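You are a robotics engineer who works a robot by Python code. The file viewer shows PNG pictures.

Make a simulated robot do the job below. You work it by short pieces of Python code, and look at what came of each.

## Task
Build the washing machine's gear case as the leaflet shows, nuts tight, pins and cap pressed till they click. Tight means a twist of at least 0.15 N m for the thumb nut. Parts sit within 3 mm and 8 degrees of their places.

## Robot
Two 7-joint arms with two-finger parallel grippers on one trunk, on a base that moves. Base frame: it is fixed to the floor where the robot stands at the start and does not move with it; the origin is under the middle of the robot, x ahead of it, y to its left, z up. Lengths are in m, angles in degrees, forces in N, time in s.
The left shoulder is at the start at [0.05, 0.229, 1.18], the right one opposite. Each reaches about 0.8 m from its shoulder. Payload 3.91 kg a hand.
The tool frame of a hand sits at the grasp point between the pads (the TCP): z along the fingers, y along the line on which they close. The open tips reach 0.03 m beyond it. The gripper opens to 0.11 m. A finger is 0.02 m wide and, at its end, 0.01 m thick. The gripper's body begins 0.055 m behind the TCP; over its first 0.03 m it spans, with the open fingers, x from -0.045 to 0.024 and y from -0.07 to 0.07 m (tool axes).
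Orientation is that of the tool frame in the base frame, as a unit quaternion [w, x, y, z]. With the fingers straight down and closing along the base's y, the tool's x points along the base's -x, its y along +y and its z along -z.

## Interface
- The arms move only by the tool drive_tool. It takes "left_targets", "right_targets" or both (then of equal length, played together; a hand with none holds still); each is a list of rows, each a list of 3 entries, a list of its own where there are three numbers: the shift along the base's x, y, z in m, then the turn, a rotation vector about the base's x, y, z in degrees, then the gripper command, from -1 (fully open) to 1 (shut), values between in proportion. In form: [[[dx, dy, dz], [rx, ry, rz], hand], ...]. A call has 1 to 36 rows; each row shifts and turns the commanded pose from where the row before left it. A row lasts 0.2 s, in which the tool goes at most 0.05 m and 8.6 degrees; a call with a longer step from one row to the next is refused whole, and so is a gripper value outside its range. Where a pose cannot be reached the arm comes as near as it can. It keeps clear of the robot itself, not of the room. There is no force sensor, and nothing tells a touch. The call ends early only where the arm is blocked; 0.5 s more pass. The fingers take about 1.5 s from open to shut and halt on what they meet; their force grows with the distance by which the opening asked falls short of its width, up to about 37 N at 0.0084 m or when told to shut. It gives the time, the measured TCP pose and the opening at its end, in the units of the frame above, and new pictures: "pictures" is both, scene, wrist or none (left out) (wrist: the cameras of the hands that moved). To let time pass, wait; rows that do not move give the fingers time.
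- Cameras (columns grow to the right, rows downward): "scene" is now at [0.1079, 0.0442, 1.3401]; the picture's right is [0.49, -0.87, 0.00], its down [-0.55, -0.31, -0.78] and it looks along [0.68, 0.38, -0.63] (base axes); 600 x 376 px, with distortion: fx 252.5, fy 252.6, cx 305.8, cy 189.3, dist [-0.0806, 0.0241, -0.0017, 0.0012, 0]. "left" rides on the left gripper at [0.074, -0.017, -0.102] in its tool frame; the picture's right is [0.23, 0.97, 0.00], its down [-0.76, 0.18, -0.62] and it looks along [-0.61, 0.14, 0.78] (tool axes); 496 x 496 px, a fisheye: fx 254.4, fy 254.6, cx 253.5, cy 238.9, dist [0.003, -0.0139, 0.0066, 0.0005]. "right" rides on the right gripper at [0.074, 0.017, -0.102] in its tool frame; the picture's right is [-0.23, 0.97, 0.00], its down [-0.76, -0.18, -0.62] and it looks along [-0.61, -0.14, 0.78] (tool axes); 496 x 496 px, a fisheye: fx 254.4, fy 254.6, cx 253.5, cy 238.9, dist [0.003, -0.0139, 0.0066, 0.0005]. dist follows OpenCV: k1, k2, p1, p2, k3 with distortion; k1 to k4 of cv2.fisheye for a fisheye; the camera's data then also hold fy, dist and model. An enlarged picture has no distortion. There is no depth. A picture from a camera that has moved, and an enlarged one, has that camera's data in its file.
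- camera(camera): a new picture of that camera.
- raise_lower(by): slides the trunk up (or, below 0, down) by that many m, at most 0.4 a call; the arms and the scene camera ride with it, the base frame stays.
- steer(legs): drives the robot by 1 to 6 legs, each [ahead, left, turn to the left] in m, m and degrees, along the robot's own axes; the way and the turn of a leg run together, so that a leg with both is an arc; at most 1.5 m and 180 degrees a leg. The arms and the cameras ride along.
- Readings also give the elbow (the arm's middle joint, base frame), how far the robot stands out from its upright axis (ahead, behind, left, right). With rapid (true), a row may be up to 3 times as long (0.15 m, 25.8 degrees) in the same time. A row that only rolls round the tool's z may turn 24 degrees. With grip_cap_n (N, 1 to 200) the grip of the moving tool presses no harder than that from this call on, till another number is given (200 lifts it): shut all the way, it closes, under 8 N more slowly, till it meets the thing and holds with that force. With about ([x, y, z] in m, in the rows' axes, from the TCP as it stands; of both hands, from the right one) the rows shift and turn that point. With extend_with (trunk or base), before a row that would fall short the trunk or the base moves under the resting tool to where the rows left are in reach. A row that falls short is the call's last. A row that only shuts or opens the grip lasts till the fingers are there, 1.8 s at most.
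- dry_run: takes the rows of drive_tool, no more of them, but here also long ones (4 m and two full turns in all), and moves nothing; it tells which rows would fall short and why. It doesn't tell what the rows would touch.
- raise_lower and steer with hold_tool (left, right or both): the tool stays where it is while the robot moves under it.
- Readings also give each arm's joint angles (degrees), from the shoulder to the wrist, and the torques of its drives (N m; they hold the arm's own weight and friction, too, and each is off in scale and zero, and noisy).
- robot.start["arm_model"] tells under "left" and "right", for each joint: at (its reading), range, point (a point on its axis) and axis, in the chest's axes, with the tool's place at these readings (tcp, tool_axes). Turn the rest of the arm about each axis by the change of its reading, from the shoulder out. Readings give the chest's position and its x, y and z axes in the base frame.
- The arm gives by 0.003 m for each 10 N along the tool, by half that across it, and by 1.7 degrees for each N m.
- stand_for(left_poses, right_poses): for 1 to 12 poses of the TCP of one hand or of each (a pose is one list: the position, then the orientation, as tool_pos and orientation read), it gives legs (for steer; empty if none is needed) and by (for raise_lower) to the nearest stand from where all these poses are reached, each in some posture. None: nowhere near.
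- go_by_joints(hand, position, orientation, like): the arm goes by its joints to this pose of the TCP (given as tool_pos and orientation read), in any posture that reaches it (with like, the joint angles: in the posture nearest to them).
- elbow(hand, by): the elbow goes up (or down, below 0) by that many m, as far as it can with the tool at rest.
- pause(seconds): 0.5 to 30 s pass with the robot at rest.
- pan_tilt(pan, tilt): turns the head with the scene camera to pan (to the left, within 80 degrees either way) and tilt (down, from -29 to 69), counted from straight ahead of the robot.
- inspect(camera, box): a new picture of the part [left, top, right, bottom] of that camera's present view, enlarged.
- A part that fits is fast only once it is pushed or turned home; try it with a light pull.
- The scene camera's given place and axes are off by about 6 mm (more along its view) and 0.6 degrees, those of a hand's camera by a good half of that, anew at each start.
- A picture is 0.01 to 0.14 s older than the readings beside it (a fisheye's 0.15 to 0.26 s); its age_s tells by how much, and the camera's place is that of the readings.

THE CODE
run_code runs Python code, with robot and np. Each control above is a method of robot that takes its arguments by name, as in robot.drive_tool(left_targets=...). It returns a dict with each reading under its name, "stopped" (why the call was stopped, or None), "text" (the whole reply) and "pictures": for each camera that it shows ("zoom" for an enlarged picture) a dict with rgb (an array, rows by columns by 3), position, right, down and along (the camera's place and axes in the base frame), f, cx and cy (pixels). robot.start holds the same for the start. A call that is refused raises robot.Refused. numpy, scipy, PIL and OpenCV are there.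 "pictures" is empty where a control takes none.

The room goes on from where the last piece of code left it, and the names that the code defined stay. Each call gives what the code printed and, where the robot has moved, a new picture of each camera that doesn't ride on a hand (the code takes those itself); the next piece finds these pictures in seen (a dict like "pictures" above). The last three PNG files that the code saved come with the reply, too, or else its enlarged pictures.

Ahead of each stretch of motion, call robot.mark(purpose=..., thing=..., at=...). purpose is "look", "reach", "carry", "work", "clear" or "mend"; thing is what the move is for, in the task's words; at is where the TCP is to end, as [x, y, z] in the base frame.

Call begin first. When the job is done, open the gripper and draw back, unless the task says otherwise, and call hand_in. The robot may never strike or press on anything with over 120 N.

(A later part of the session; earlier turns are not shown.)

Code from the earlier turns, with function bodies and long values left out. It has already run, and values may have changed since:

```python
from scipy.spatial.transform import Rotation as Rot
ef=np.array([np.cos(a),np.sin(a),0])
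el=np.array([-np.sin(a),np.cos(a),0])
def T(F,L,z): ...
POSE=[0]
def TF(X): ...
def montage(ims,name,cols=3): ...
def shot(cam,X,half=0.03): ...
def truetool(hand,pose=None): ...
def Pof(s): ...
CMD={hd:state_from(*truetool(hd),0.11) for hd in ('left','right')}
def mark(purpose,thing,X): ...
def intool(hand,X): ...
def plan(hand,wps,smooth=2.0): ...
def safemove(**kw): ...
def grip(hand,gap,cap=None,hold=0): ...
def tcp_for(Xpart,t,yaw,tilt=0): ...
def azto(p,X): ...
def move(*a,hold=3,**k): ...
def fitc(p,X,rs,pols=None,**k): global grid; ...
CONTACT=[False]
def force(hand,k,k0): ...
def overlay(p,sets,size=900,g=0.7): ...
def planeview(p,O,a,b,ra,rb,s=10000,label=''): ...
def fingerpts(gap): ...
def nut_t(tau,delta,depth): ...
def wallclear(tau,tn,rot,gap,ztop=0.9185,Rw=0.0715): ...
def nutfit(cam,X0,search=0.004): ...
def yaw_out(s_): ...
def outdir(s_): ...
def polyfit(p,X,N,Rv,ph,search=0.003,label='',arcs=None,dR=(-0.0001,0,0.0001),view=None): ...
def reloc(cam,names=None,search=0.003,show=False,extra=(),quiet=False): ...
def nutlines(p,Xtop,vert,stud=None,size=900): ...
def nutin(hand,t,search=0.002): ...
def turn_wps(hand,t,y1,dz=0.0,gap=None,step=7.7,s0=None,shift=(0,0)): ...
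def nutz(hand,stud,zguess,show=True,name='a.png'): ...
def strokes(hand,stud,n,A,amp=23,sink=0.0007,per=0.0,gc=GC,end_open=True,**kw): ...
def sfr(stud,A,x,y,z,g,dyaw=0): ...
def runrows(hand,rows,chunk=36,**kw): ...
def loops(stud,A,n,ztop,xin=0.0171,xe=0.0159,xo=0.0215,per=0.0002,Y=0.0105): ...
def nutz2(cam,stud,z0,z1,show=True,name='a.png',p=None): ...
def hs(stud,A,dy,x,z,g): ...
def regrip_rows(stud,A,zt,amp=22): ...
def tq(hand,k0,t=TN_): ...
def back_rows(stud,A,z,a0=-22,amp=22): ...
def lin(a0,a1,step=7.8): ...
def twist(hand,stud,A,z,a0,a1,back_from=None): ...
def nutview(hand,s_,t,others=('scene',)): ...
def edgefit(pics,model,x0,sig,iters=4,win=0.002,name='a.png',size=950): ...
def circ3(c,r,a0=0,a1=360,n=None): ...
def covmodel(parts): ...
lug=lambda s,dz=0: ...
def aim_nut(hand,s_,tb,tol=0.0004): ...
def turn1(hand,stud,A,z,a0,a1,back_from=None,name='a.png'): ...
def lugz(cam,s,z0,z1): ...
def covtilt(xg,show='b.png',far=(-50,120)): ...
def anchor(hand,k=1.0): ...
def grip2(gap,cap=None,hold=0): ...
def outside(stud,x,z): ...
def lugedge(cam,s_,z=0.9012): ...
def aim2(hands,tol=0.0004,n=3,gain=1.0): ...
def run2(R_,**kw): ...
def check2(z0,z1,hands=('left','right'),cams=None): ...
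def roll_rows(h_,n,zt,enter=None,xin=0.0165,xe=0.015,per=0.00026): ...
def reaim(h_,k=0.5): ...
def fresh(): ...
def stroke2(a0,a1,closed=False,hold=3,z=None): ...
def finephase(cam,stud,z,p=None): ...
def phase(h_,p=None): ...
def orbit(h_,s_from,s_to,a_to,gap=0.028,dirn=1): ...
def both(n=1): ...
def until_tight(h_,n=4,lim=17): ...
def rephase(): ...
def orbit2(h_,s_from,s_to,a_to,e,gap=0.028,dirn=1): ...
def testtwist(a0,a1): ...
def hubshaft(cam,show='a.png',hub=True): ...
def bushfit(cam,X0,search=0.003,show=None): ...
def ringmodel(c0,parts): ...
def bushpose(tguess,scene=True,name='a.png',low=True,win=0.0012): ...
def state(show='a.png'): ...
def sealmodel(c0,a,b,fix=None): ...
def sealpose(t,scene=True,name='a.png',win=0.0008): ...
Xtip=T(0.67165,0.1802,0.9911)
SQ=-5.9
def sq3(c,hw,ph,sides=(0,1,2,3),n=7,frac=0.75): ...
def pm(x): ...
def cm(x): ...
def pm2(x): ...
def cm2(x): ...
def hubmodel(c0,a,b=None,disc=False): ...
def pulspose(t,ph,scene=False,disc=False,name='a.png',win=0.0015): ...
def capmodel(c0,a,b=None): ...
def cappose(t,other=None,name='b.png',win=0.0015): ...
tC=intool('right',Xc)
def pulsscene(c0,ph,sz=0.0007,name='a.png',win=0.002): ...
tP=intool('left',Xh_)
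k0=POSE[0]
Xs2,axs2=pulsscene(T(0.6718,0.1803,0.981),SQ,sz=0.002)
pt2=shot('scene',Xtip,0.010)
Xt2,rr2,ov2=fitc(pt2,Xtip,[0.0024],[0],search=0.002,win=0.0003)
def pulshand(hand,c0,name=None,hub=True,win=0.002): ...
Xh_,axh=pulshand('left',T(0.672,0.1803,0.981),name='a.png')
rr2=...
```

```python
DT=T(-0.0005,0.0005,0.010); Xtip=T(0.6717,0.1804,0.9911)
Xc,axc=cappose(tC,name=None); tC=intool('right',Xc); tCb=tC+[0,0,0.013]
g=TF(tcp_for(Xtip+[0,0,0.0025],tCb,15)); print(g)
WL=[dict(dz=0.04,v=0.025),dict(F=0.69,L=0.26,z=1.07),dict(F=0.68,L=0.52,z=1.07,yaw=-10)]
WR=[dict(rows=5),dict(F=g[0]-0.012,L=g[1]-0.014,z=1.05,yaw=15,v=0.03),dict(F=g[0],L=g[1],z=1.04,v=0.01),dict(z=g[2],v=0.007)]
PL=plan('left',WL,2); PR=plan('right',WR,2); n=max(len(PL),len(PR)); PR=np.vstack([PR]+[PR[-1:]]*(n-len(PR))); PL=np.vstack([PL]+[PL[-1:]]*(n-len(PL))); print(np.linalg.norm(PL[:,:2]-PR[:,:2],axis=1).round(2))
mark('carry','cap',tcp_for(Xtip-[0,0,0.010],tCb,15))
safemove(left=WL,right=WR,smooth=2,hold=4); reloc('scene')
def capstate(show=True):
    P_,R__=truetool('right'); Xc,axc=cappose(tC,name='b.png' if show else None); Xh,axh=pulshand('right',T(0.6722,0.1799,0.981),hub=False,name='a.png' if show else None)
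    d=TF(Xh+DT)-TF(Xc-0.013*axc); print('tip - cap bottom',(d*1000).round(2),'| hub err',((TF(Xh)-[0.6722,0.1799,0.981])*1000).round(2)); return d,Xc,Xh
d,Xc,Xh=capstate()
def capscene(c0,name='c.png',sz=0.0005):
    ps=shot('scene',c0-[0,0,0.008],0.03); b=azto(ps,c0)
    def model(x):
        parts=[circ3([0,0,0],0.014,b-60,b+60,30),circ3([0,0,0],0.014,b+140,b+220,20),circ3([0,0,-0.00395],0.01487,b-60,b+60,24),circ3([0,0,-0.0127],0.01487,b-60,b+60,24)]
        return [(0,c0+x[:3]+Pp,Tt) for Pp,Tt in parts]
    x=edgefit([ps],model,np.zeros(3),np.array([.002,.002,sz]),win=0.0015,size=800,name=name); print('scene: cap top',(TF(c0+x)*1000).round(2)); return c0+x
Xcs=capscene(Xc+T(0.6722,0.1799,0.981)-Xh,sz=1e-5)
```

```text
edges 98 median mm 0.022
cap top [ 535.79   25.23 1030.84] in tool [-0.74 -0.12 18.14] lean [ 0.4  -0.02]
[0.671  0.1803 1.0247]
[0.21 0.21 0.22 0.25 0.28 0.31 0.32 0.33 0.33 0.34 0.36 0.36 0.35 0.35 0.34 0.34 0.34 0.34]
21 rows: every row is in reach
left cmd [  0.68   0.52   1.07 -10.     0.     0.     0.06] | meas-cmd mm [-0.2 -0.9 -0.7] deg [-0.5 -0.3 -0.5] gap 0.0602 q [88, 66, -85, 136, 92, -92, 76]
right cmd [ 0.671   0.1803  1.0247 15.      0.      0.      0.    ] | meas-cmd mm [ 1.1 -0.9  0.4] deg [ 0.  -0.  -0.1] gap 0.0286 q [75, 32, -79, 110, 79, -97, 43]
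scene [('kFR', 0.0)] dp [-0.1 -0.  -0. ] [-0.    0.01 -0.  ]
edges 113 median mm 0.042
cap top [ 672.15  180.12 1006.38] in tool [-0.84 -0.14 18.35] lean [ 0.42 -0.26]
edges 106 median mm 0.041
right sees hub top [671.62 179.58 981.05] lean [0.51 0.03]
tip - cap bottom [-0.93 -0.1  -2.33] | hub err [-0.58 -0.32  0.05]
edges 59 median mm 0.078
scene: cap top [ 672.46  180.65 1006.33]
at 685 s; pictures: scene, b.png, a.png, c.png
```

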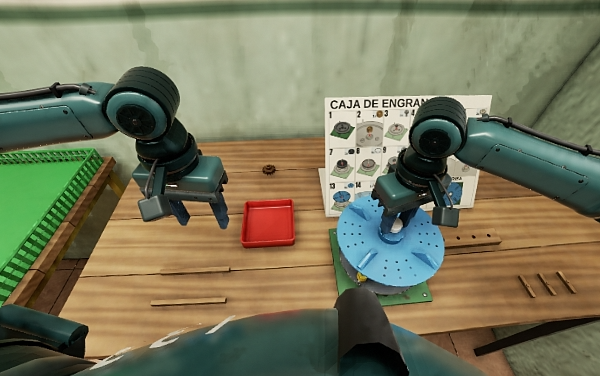

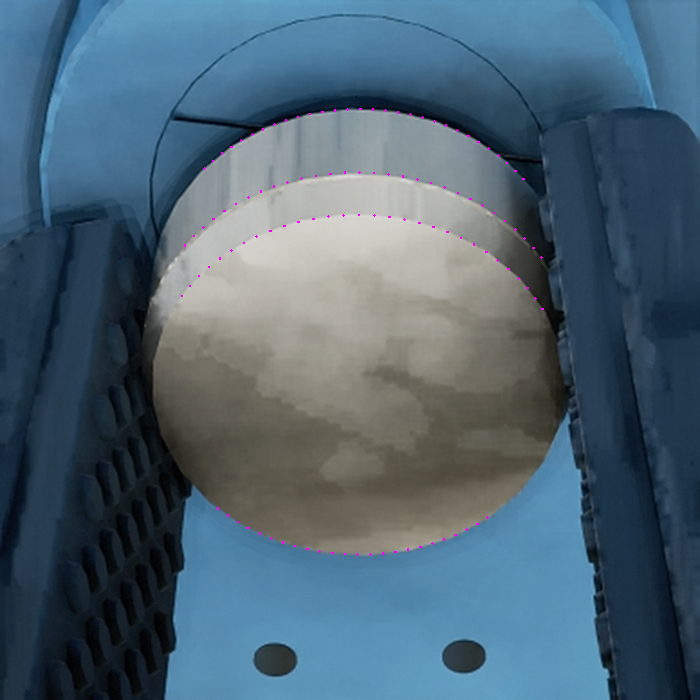

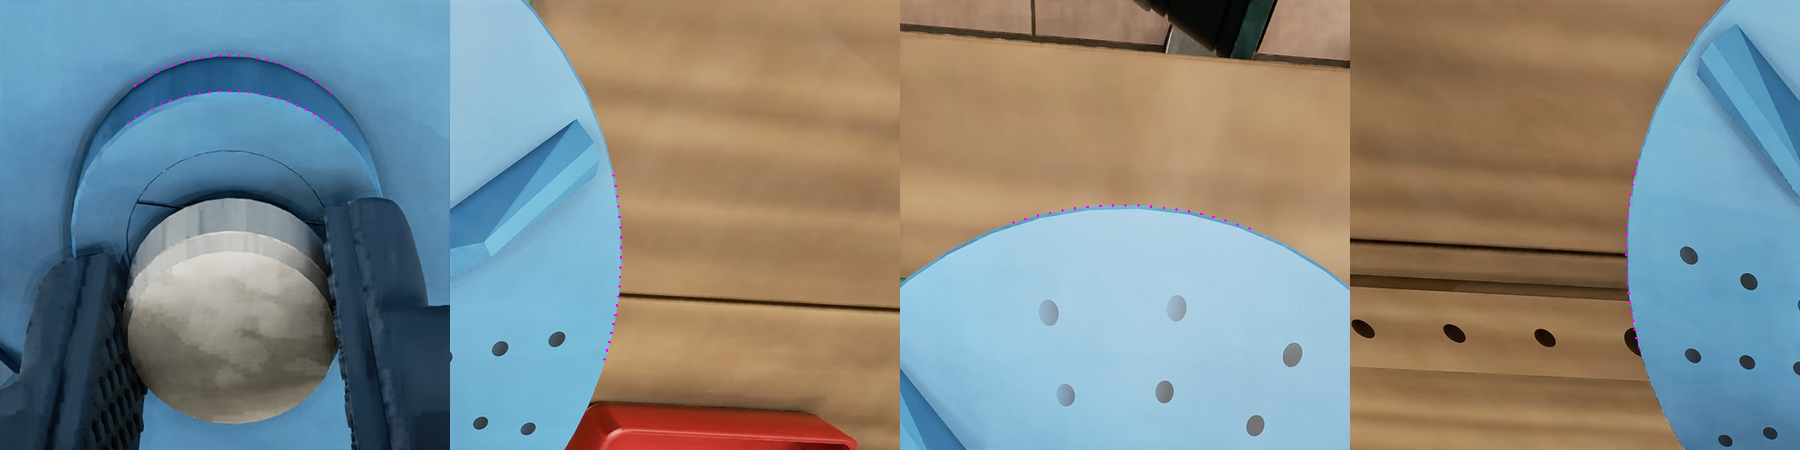

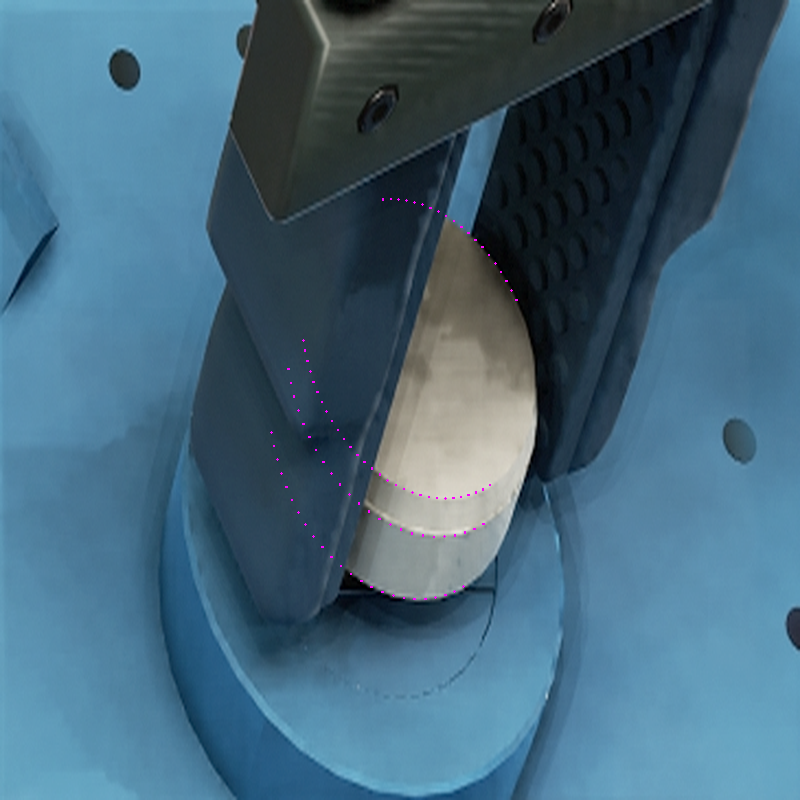

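```python
move(right=[dict(dF=-0.0009,dL=-0.00015,dz=-0.0012,rows=2)],smooth=0,quiet=True); reloc('scene',quiet=True)
d,Xc,Xh=capstate(False); Xcs=capscene(Xc+T(0.6722,0.1799,0.981)-Xh,sz=1e-5)
```

```text
edges 114 median mm 0.042
cap top [ 671.05  180.22 1005.05] in tool [-0.85 -0.15 18.37] lean [ 0.41 -0.24]
edges 107 median mm 0.031
right sees hub top [671.56 180.74 980.84] lean [0.43 0.02]
tip - cap bottom [ 0.1   0.96 -1.21] | hub err [-0.64  0.84 -0.16]
edges 57 median mm 0.082
scene: cap top [ 671.51  179.64 1005.21]
at 686 s; pictures: scene, c.png
```

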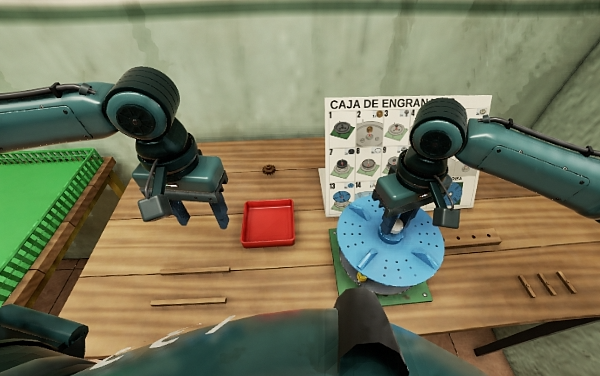

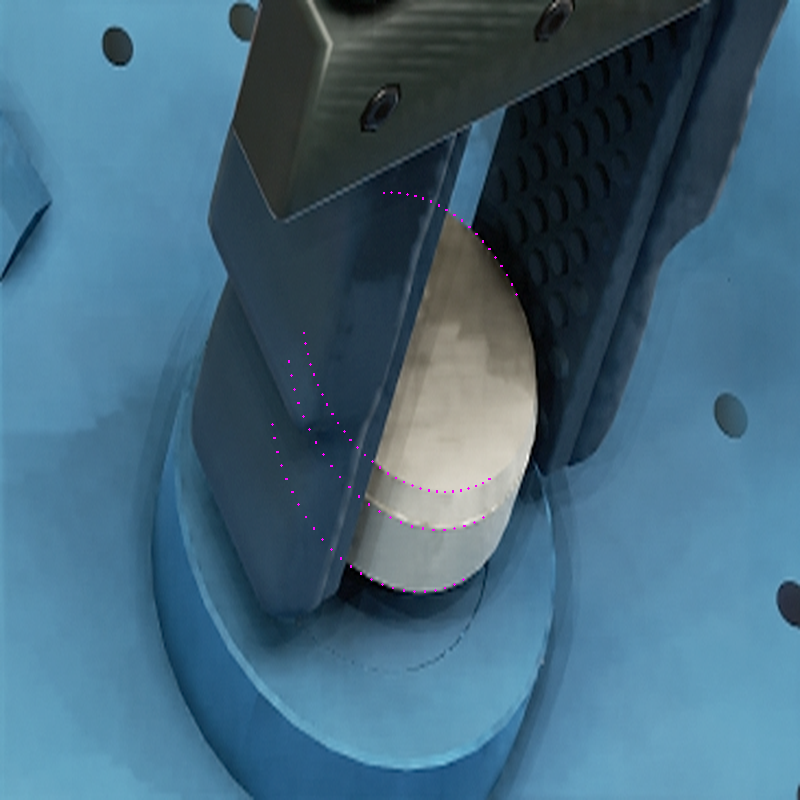

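```python
k0=POSE[0]; CONTACT[0]=True; move(right=[dict(dF=0.0001,dL=0.0006,rows=1),dict(dz=-0.0052,v=0.002)],smooth=0.5,quiet=True); CONTACT[0]=False; reloc('scene',quiet=True)
print(force('right',POSE[0],k0)[0].round(1)); d,Xc,Xh=capstate(False); Xcs=capscene(Xc+T(0.6722,0.1799,0.981)-Xh,sz=1e-5)
```

```text
[-0.3  0.1  0.2]
edges 114 median mm 0.043
cap top [672.62 180.52 998.7 ] in tool [-0.84 -0.15 18.36] lean [ 0.38 -0.15]
edges 107 median mm 0.051
right sees hub top [673.05 179.58 979.93] lean [0.38 0.08]
tip - cap bottom [ 0.02 -0.48  4.22] | hub err [ 0.85 -0.32 -1.07]
edges 60 median mm 0.064
scene: cap top [671.7  181.23 999.78]
at 688 s; pictures: scene, c.png
```

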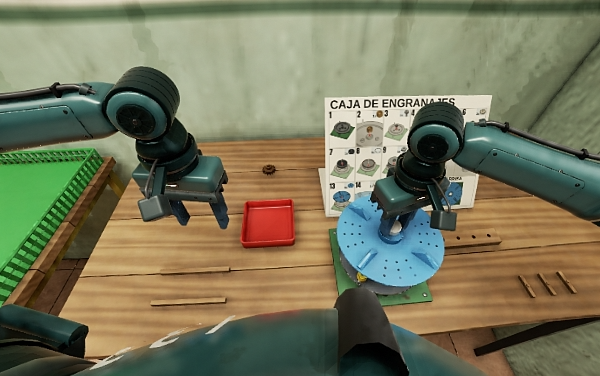

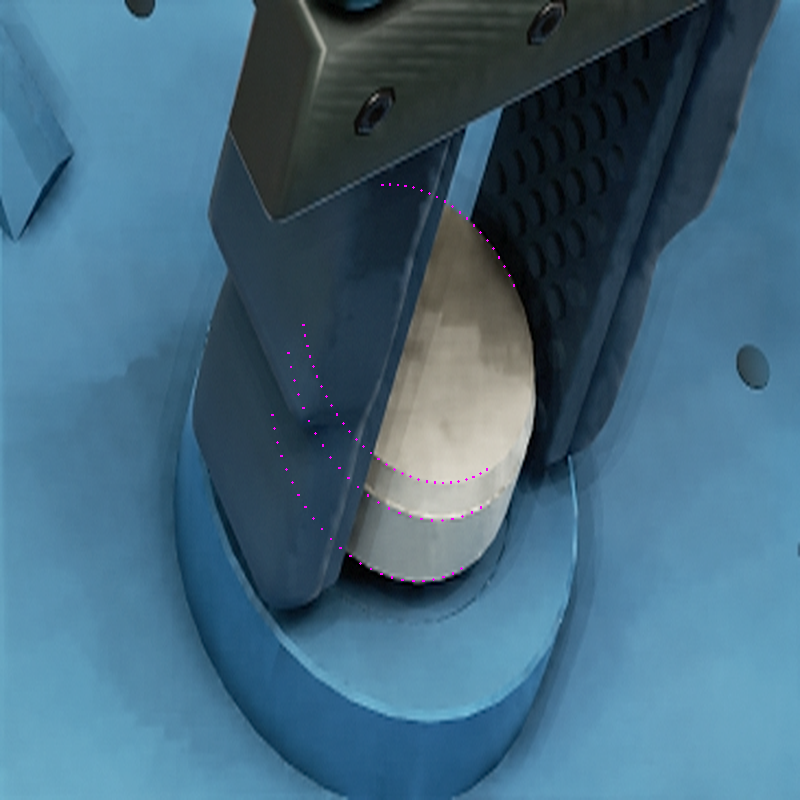

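```python
mark('work','cap',Pof(CMD['right'])-[0,0,0.006])
CONTACT[0]=True; move(right=[dict(dL=-0.0003,dz=-0.0095,v=0.002)],smooth=0.5,quiet=True,grip_cap_n=200); CONTACT[0]=False; reloc('scene',quiet=True)
print(force('right',POSE[0],k0)[0].round(1)); d,Xc,Xh=capstate(); Xcs=capscene(Xc+T(0.6722,0.1799,0.981)-Xh,sz=1e-5)
```

```text
[ 0.7  1.2 -9.9]
edges 113 median mm 0.032
cap top [672.49 181.26 993.97] in tool [-0.91 -0.18 18.47] lean [0.08 0.03]
edges 107 median mm 0.049
right sees hub top [672.83 180.76 980.28] lean [0.41 0.04]
tip - cap bottom [-0.14  0.01  9.31] | hub err [ 0.63  0.86 -0.72]
edges 58 median mm 0.063
scene: cap top [671.75 180.83 994.69]
at 690 s; pictures: scene, b.png, a.png, c.png
```

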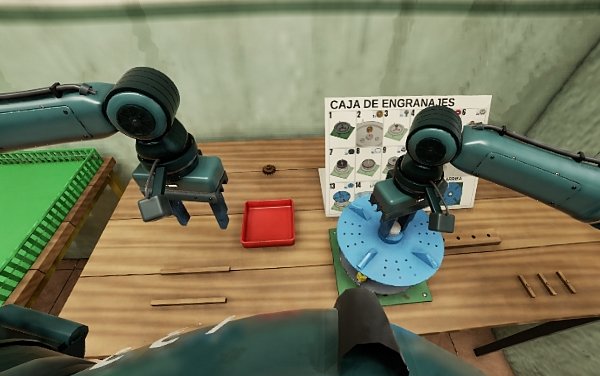

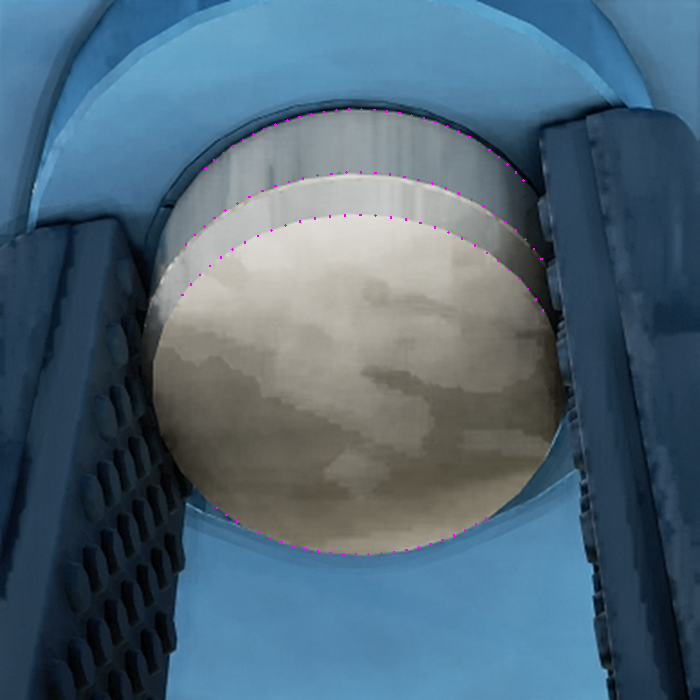

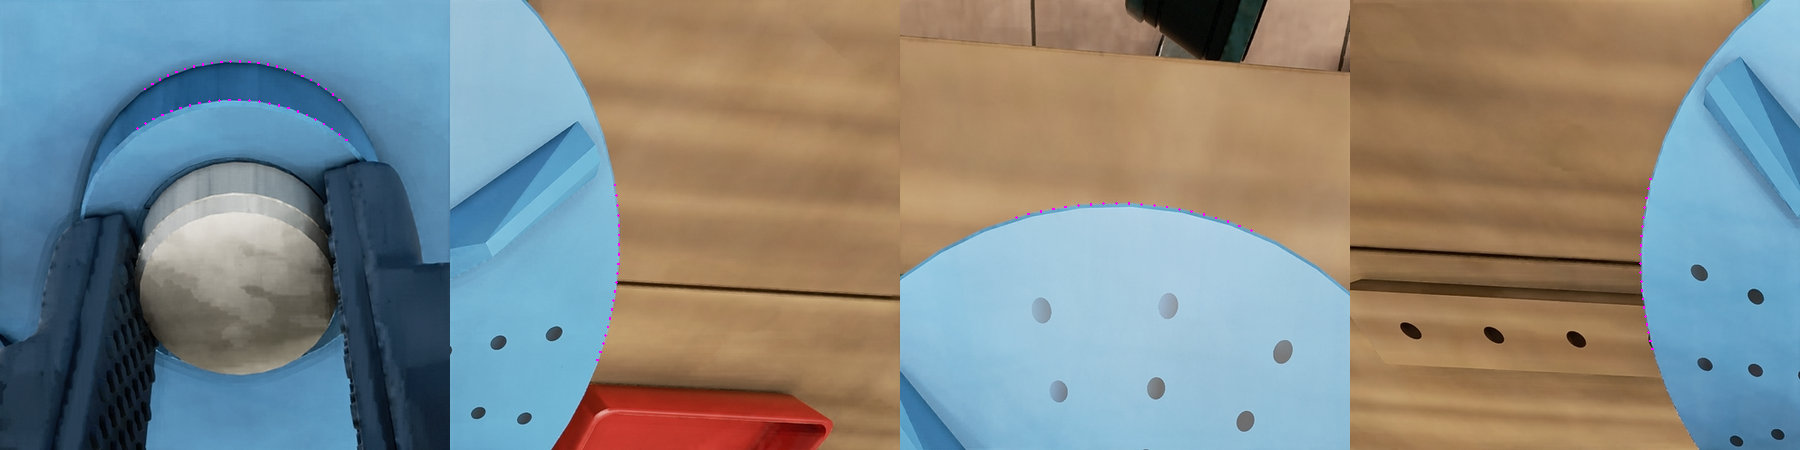

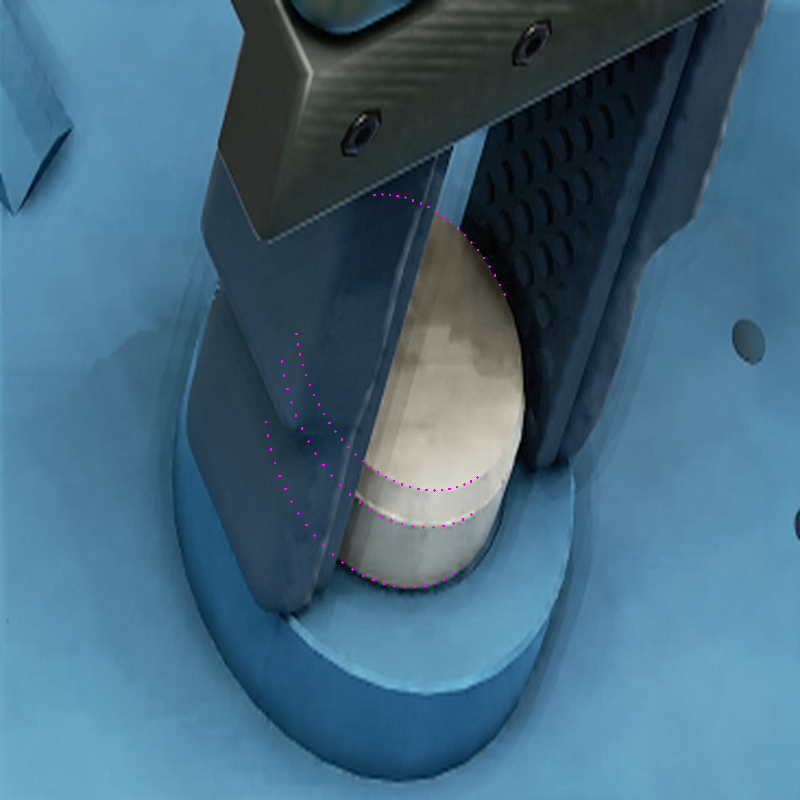

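```python
CONTACT[0]=True; move(right=[dict(dz=-0.007,v=0.002)],smooth=0.5,quiet=True); CONTACT[0]=False; reloc('scene',quiet=True)
print(force('right',POSE[0],k0)[0].round(1)); d,Xc,Xh=capstate(False); Xcs=capscene(Xc+T(0.6722,0.1799,0.981)-Xh,sz=1e-5); Xs2,axs2=pulsscene(T(0.6722,0.1799,0.981),SQ,sz=0.002,name=None)
```

```text
[  0.1   1.5 -25.6]
edges 113 median mm 0.031
cap top [672.65 181.96 993.78] in tool [-0.97 -0.18 18.43] lean [0.09 0.07]
edges 106 median mm 0.039
right sees hub top [672.95 181.41 980.2 ] lean [ 0.4 -0. ]
tip - cap bottom [-0.18 -0.03  9.42] | hub err [ 0.75  1.51 -0.8 ]
edges 61 median mm 0.080
scene: cap top [671.96 181.41 994.58]
edges 159 median mm 0.120
scene: hub top [673.01 180.55 979.82] lean [-0.29  0.26] bearing -6.09
at 692 s; pictures: scene, c.png
```

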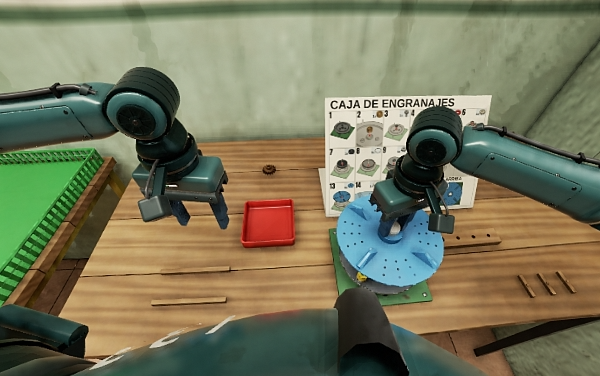

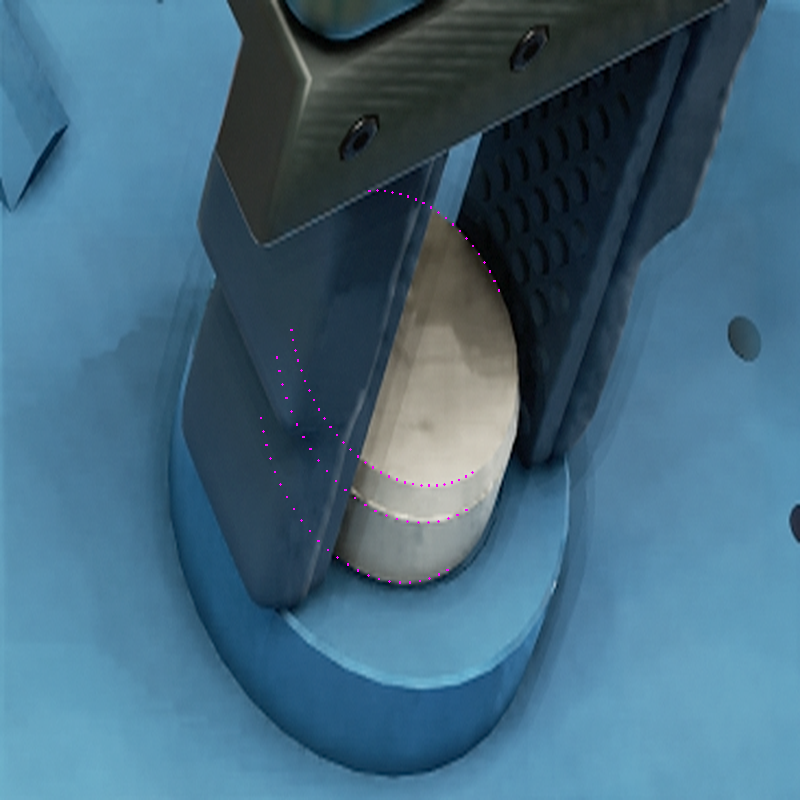

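```python
CONTACT[0]=True; move(right=[dict(dz=0.009,dF=-0.0003,dL=-0.0005,v=0.004),dict(dz=0.0045,v=0.0018)],smooth=0.5,quiet=True); CONTACT[0]=False; reloc('scene',quiet=True)
print(force('right',POSE[0],k0)[0].round(1)); d,Xc,Xh=capstate(False); Xs2,axs2=pulsscene(T(0.6722,0.1803,0.9815),SQ,sz=0.002,name='a.png'); Xcs=capscene(Xc+Xs2-Xh,sz=1e-5); print((TF(truetool('right')[0])*1000).round(2))
```

```text
[-2.3 -2.1  3.9]
edges 114 median mm 0.032
cap top [671.62 180.2  995.01] in tool [-0.93 -0.16 18.43] lean [ 0.02 -0.16]
edges 108 median mm 0.043
right sees hub top [672.02 179.76 981.24] lean [ 0.28 -0.31]
tip - cap bottom [-0.1   0.03  9.22] | hub err [-0.18 -0.14  0.24]
edges 152 median mm 0.105
scene: hub top [672.14 179.47 982.18] lean [-0.36 -0.24] bearing -5.32
edges 58 median mm 0.061
scene: cap top [671.64 179.82 995.96]
[ 670.61  180.11 1013.44]
at 693 s; pictures: scene, a.png, c.png
```

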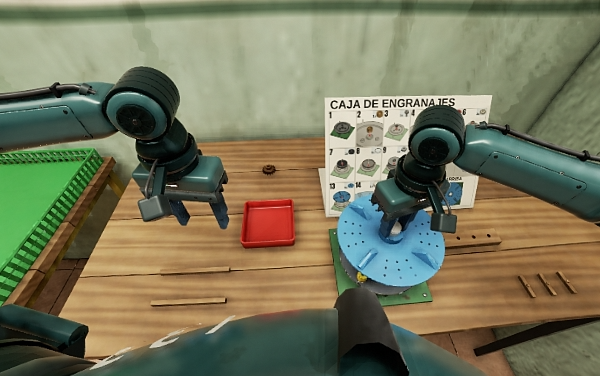

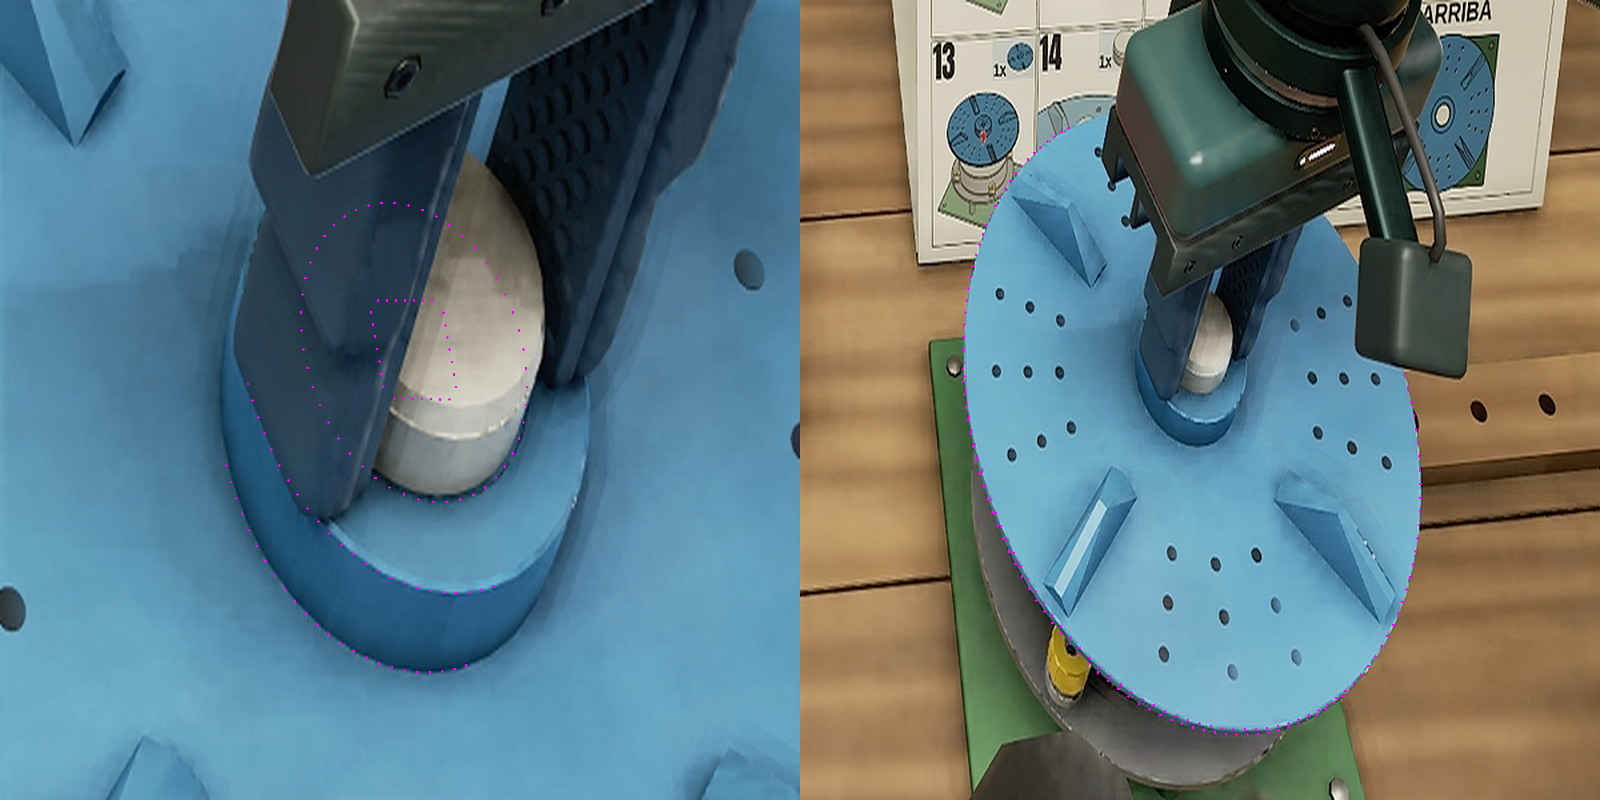

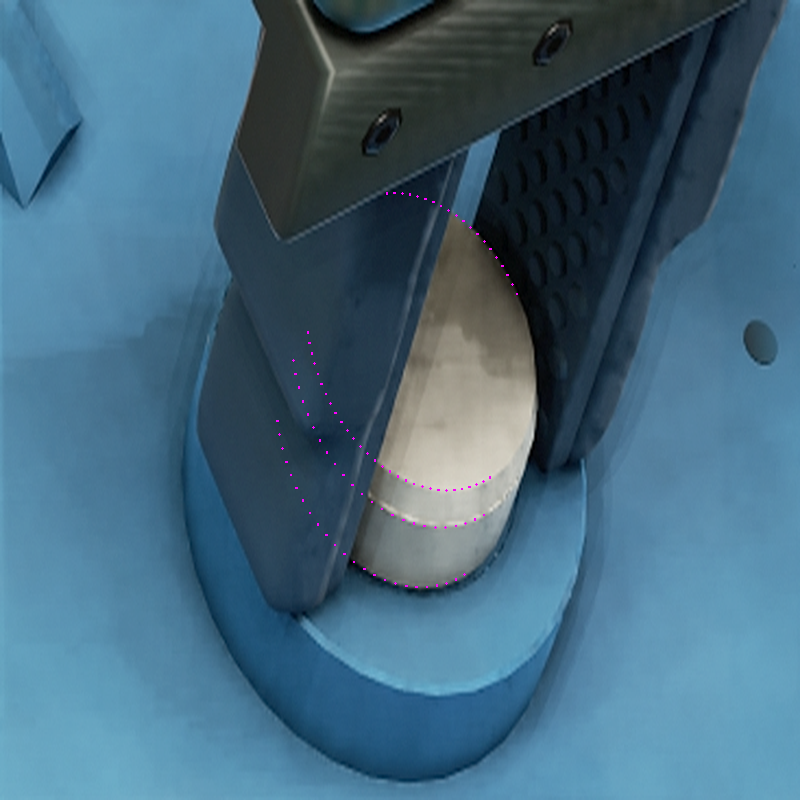

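```python
CONTACT[0]=True; move(right=[dict(dz=0.0022,dF=0.0005,dL=0.0005,v=0.0012)],smooth=0.5,quiet=True); CONTACT[0]=False; reloc('scene',quiet=True)
print(force('right',POSE[0],k0)[0].round(1)); d,Xc,Xh=capstate(False); Xs2,axs2=pulsscene(T(0.6722,0.1803,0.983),SQ,sz=0.002,name='a.png'); Xcs=capscene(Xc+Xs2-Xh,sz=1e-5); print((TF(truetool('right')[0])*1000).round(2),CMD['right'])
```

```text
[-0.5 -0.7  4.3]
edges 114 median mm 0.031
cap top [672.05 179.29 996.21] in tool [-0.94 -0.16 18.44] lean [0.16 0.01]
edges 108 median mm 0.045
right sees hub top [672.38 178.83 982.54] lean [ 0.41 -0.09]
tip - cap bottom [-0.14  0.04  9.33] | hub err [ 0.18 -1.07  1.54]
edges 150 median mm 0.112
scene: hub top [672.46 179.44 982.93] lean [-0.48  0.28] bearing -5.66
edges 56 median mm 0.056
scene: cap top [671.95 179.84 996.6 ]
[ 671.09  179.26 1014.66] [ 0.6704  0.1805  1.0175 15.      0.      0.      0.    ]
at 695 s; pictures: scene, a.png, c.png
```

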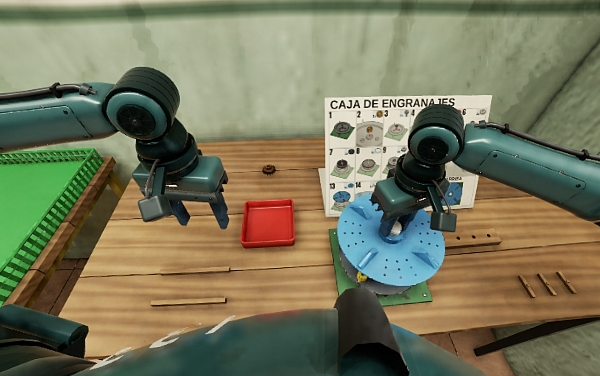

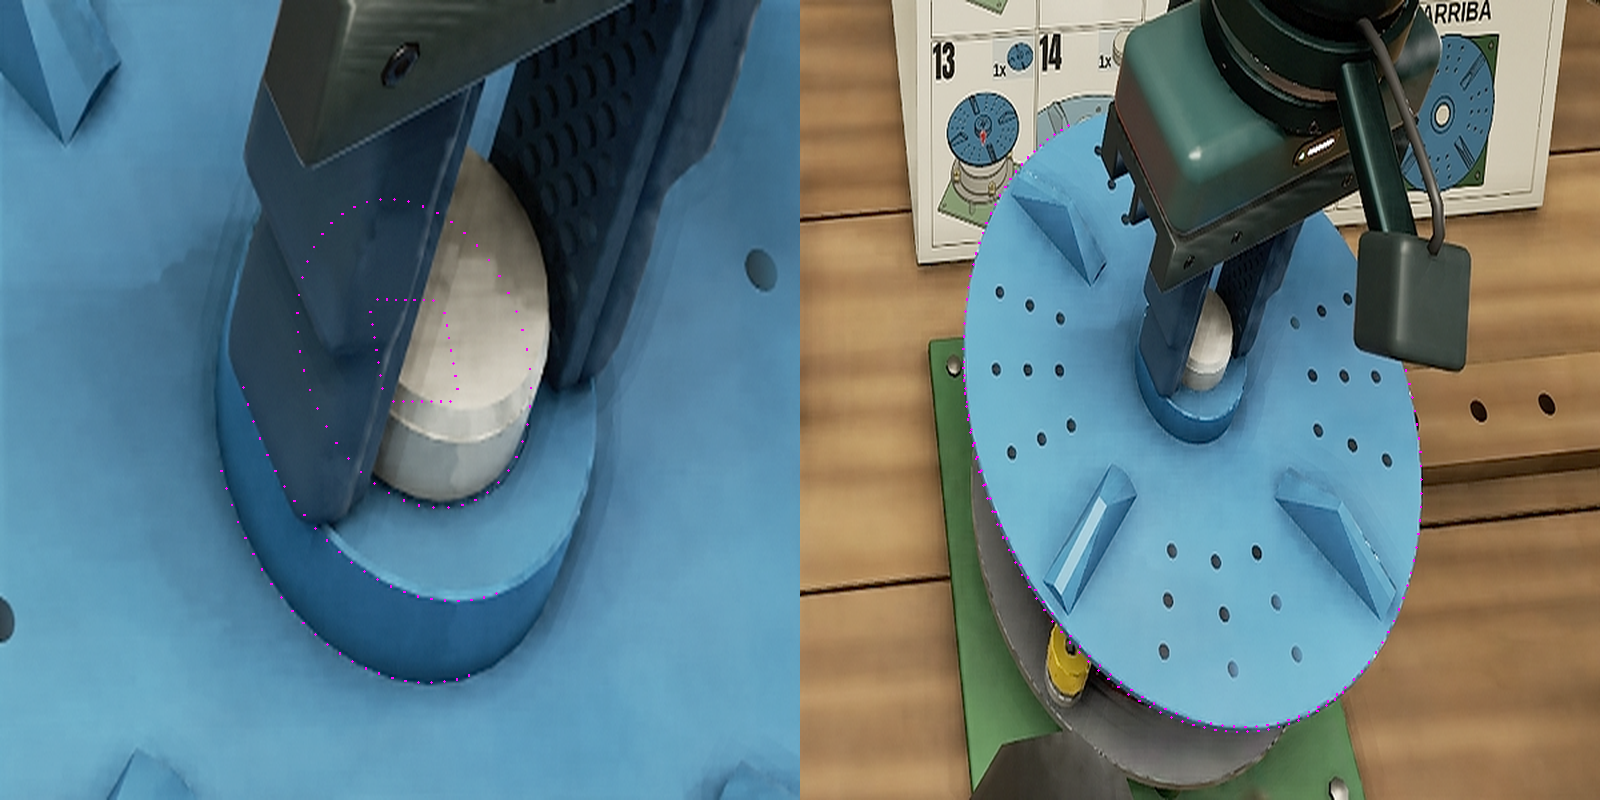

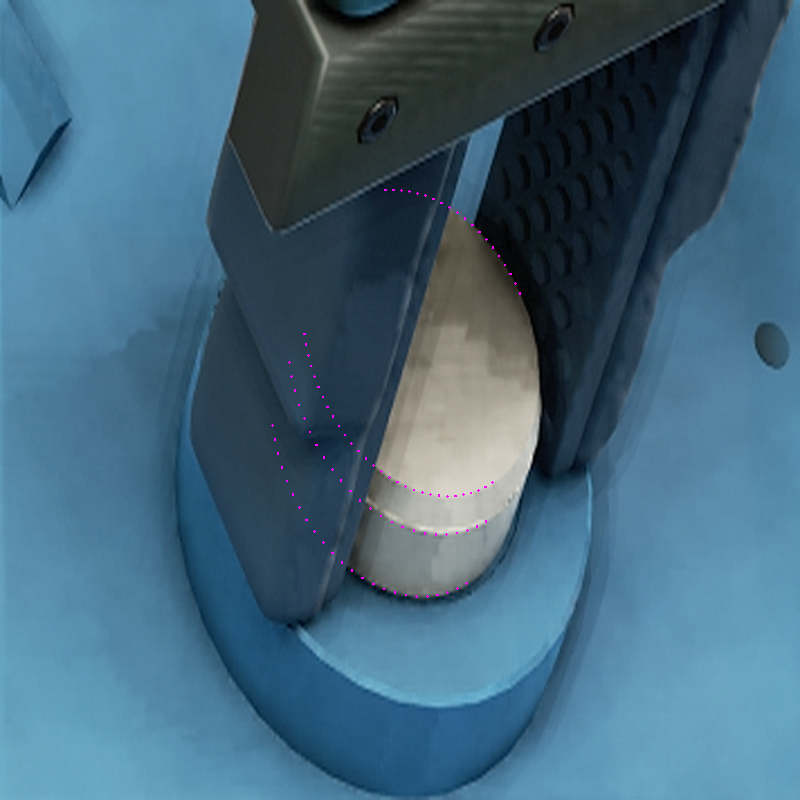

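```python
CONTACT[0]=True; move(right=[dict(dz=-0.0062,v=0.002)],smooth=0.5,quiet=True,hold=1); CONTACT[0]=False
print(force('right',POSE[0],k0)[0].round(1))
mark('clear','cap',T(0.56,-0.05,1.08)); grip('right',0.05,200)
safemove(right=[dict(dz=0.035,v=0.02),dict(F=0.63,L=0.11,z=1.08,gap=0.08),dict(F=0.55,L=-0.07,z=1.08,yaw=10)],left=[dict(gap=0.08,rows=2)],hold=3)
reloc('scene'); Xs2,axs2=pulsscene(T(0.6722,0.1803,0.981),SQ,sz=0.002,name='a.png'); Xcs=capscene(Xs2+[0,0,0.0137],sz=1e-5,name='b.png')
montage([overlay(shot('scene',T(0.66,0.18,0.92),0.15),[],1100,0.9)],'c.png',1)
```

```text
[ 0.4  0.3 -2.1]
right gap 0.0501 
14 rows: every row is in reach
left cmd [  0.68   0.52   1.07 -10.     0.     0.     0.08] | meas-cmd mm [ 0.6 -0.4 -0.6] deg [-0.5 -0.3 -0.5] gap 0.0802 q [88, 66, -85, 136, 92, -92, 76]
right cmd [ 0.55 -0.07  1.08 10.    0.    0.    0.08] | meas-cmd mm [ 2.4 -0.3 -1. ] deg [ 0.1  0.2 -0.3] gap 0.0794 q [74, 81, -69, 118, 90, -96, 10]
scene [('kFR', 0.0)] dp [-0.1 -0.  -0. ] [-0.    0.01 -0.  ]
edges 145 median mm 0.107
scene: hub top [672.74 181.07 980.47] lean [-0.36  0.06] bearing -5.92
edges 98 median mm 0.061
scene: cap top [672.39 181.03 994.17]
at 700 s; pictures: scene, a.png, b.png, c.png
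```

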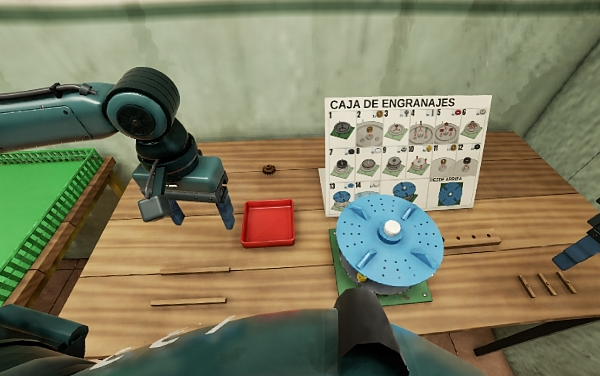

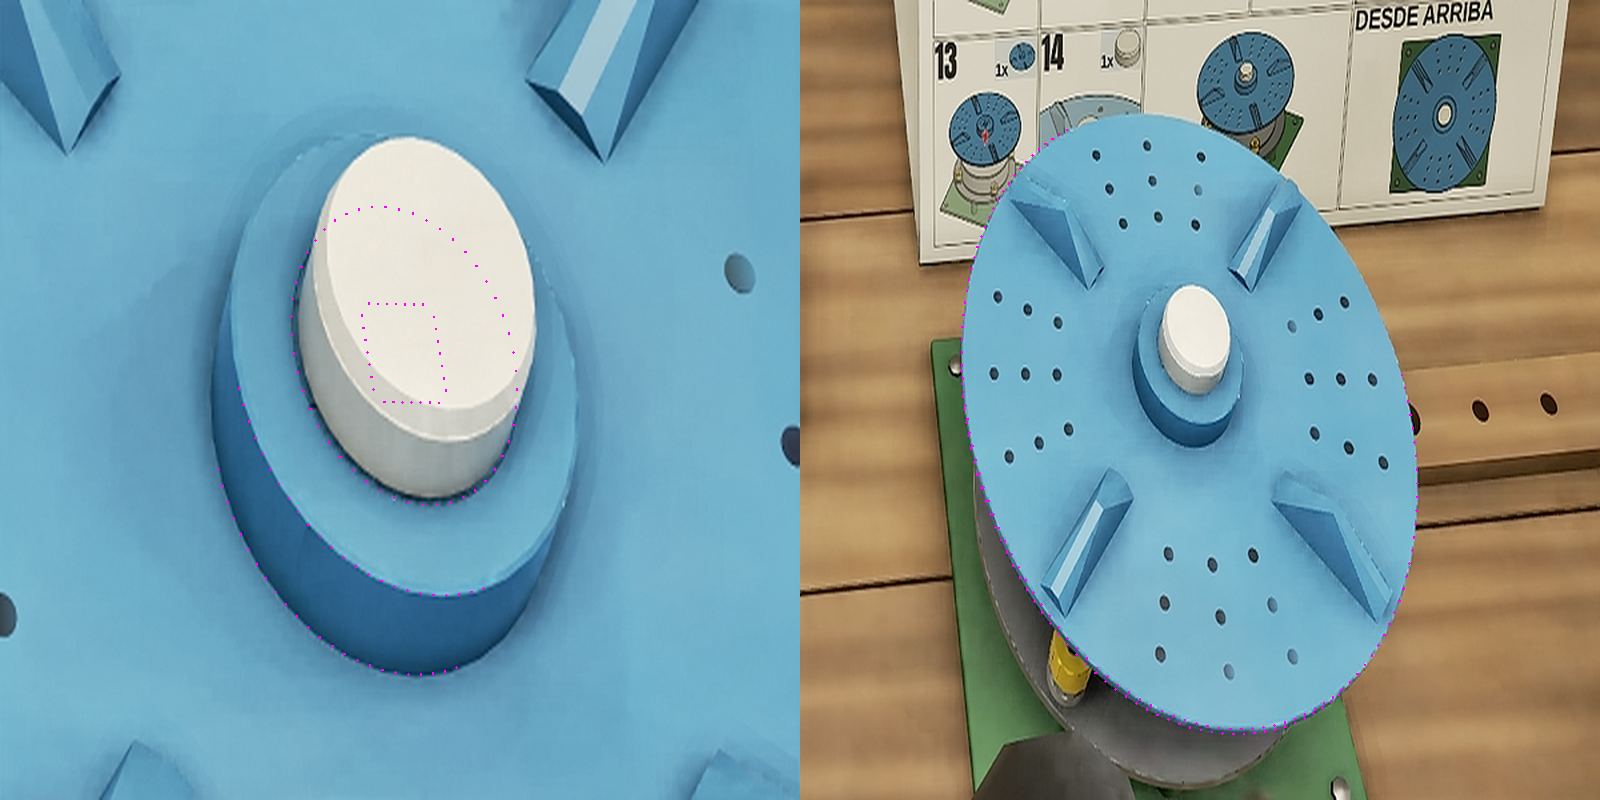

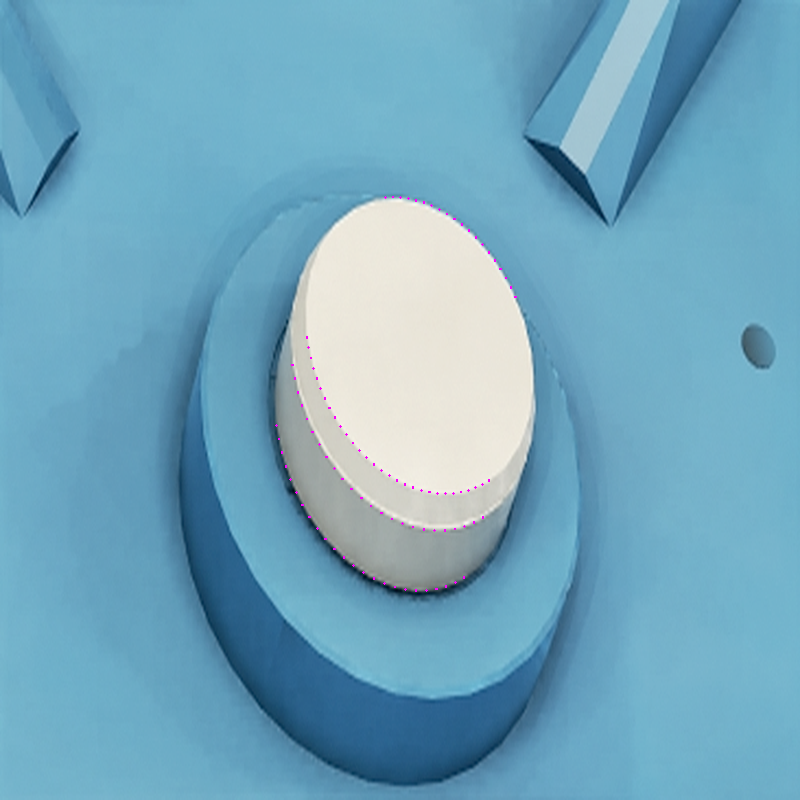

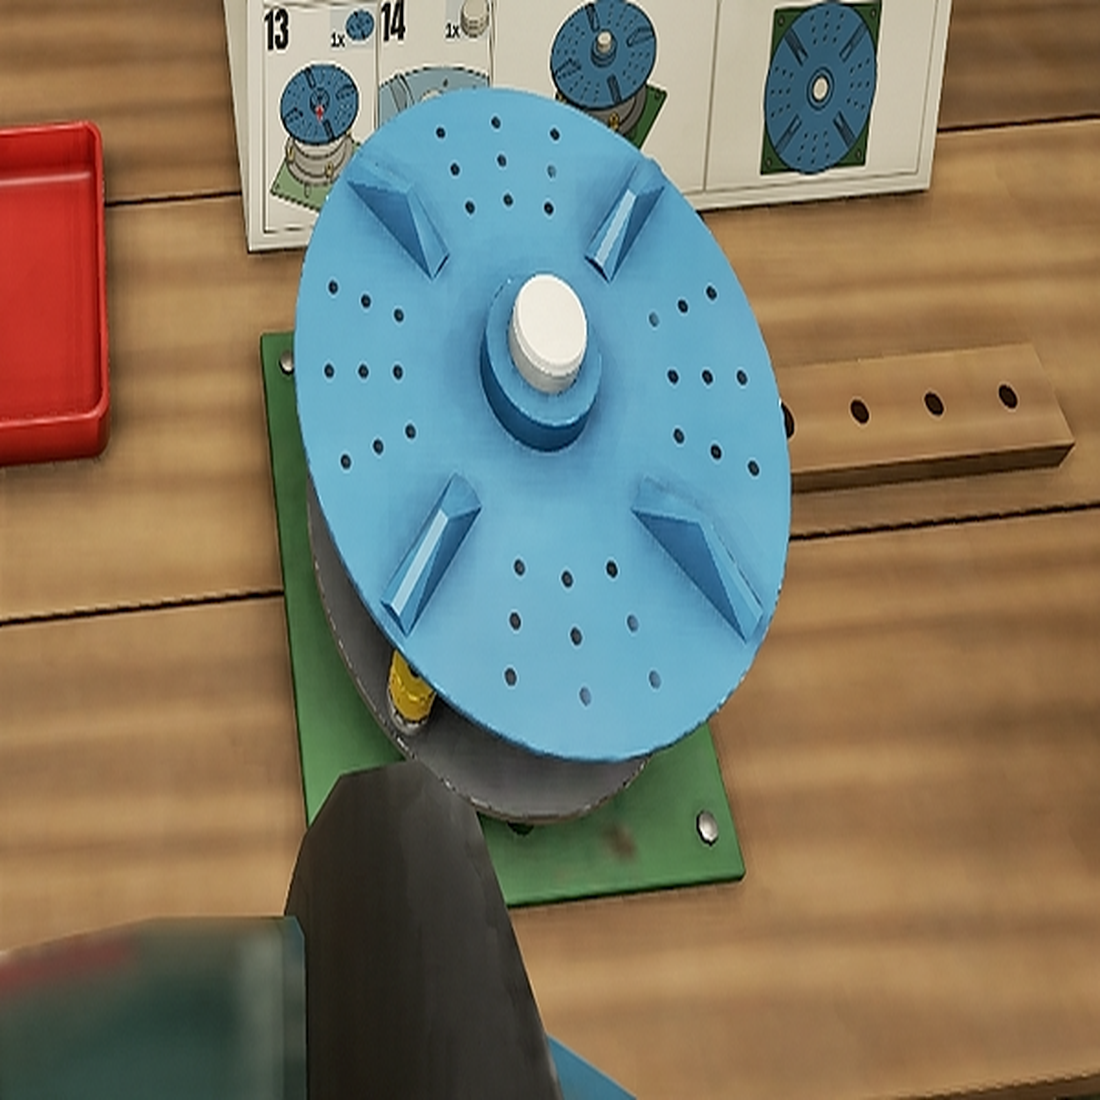

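Request:
hand_in()

```text
Handed in.
```

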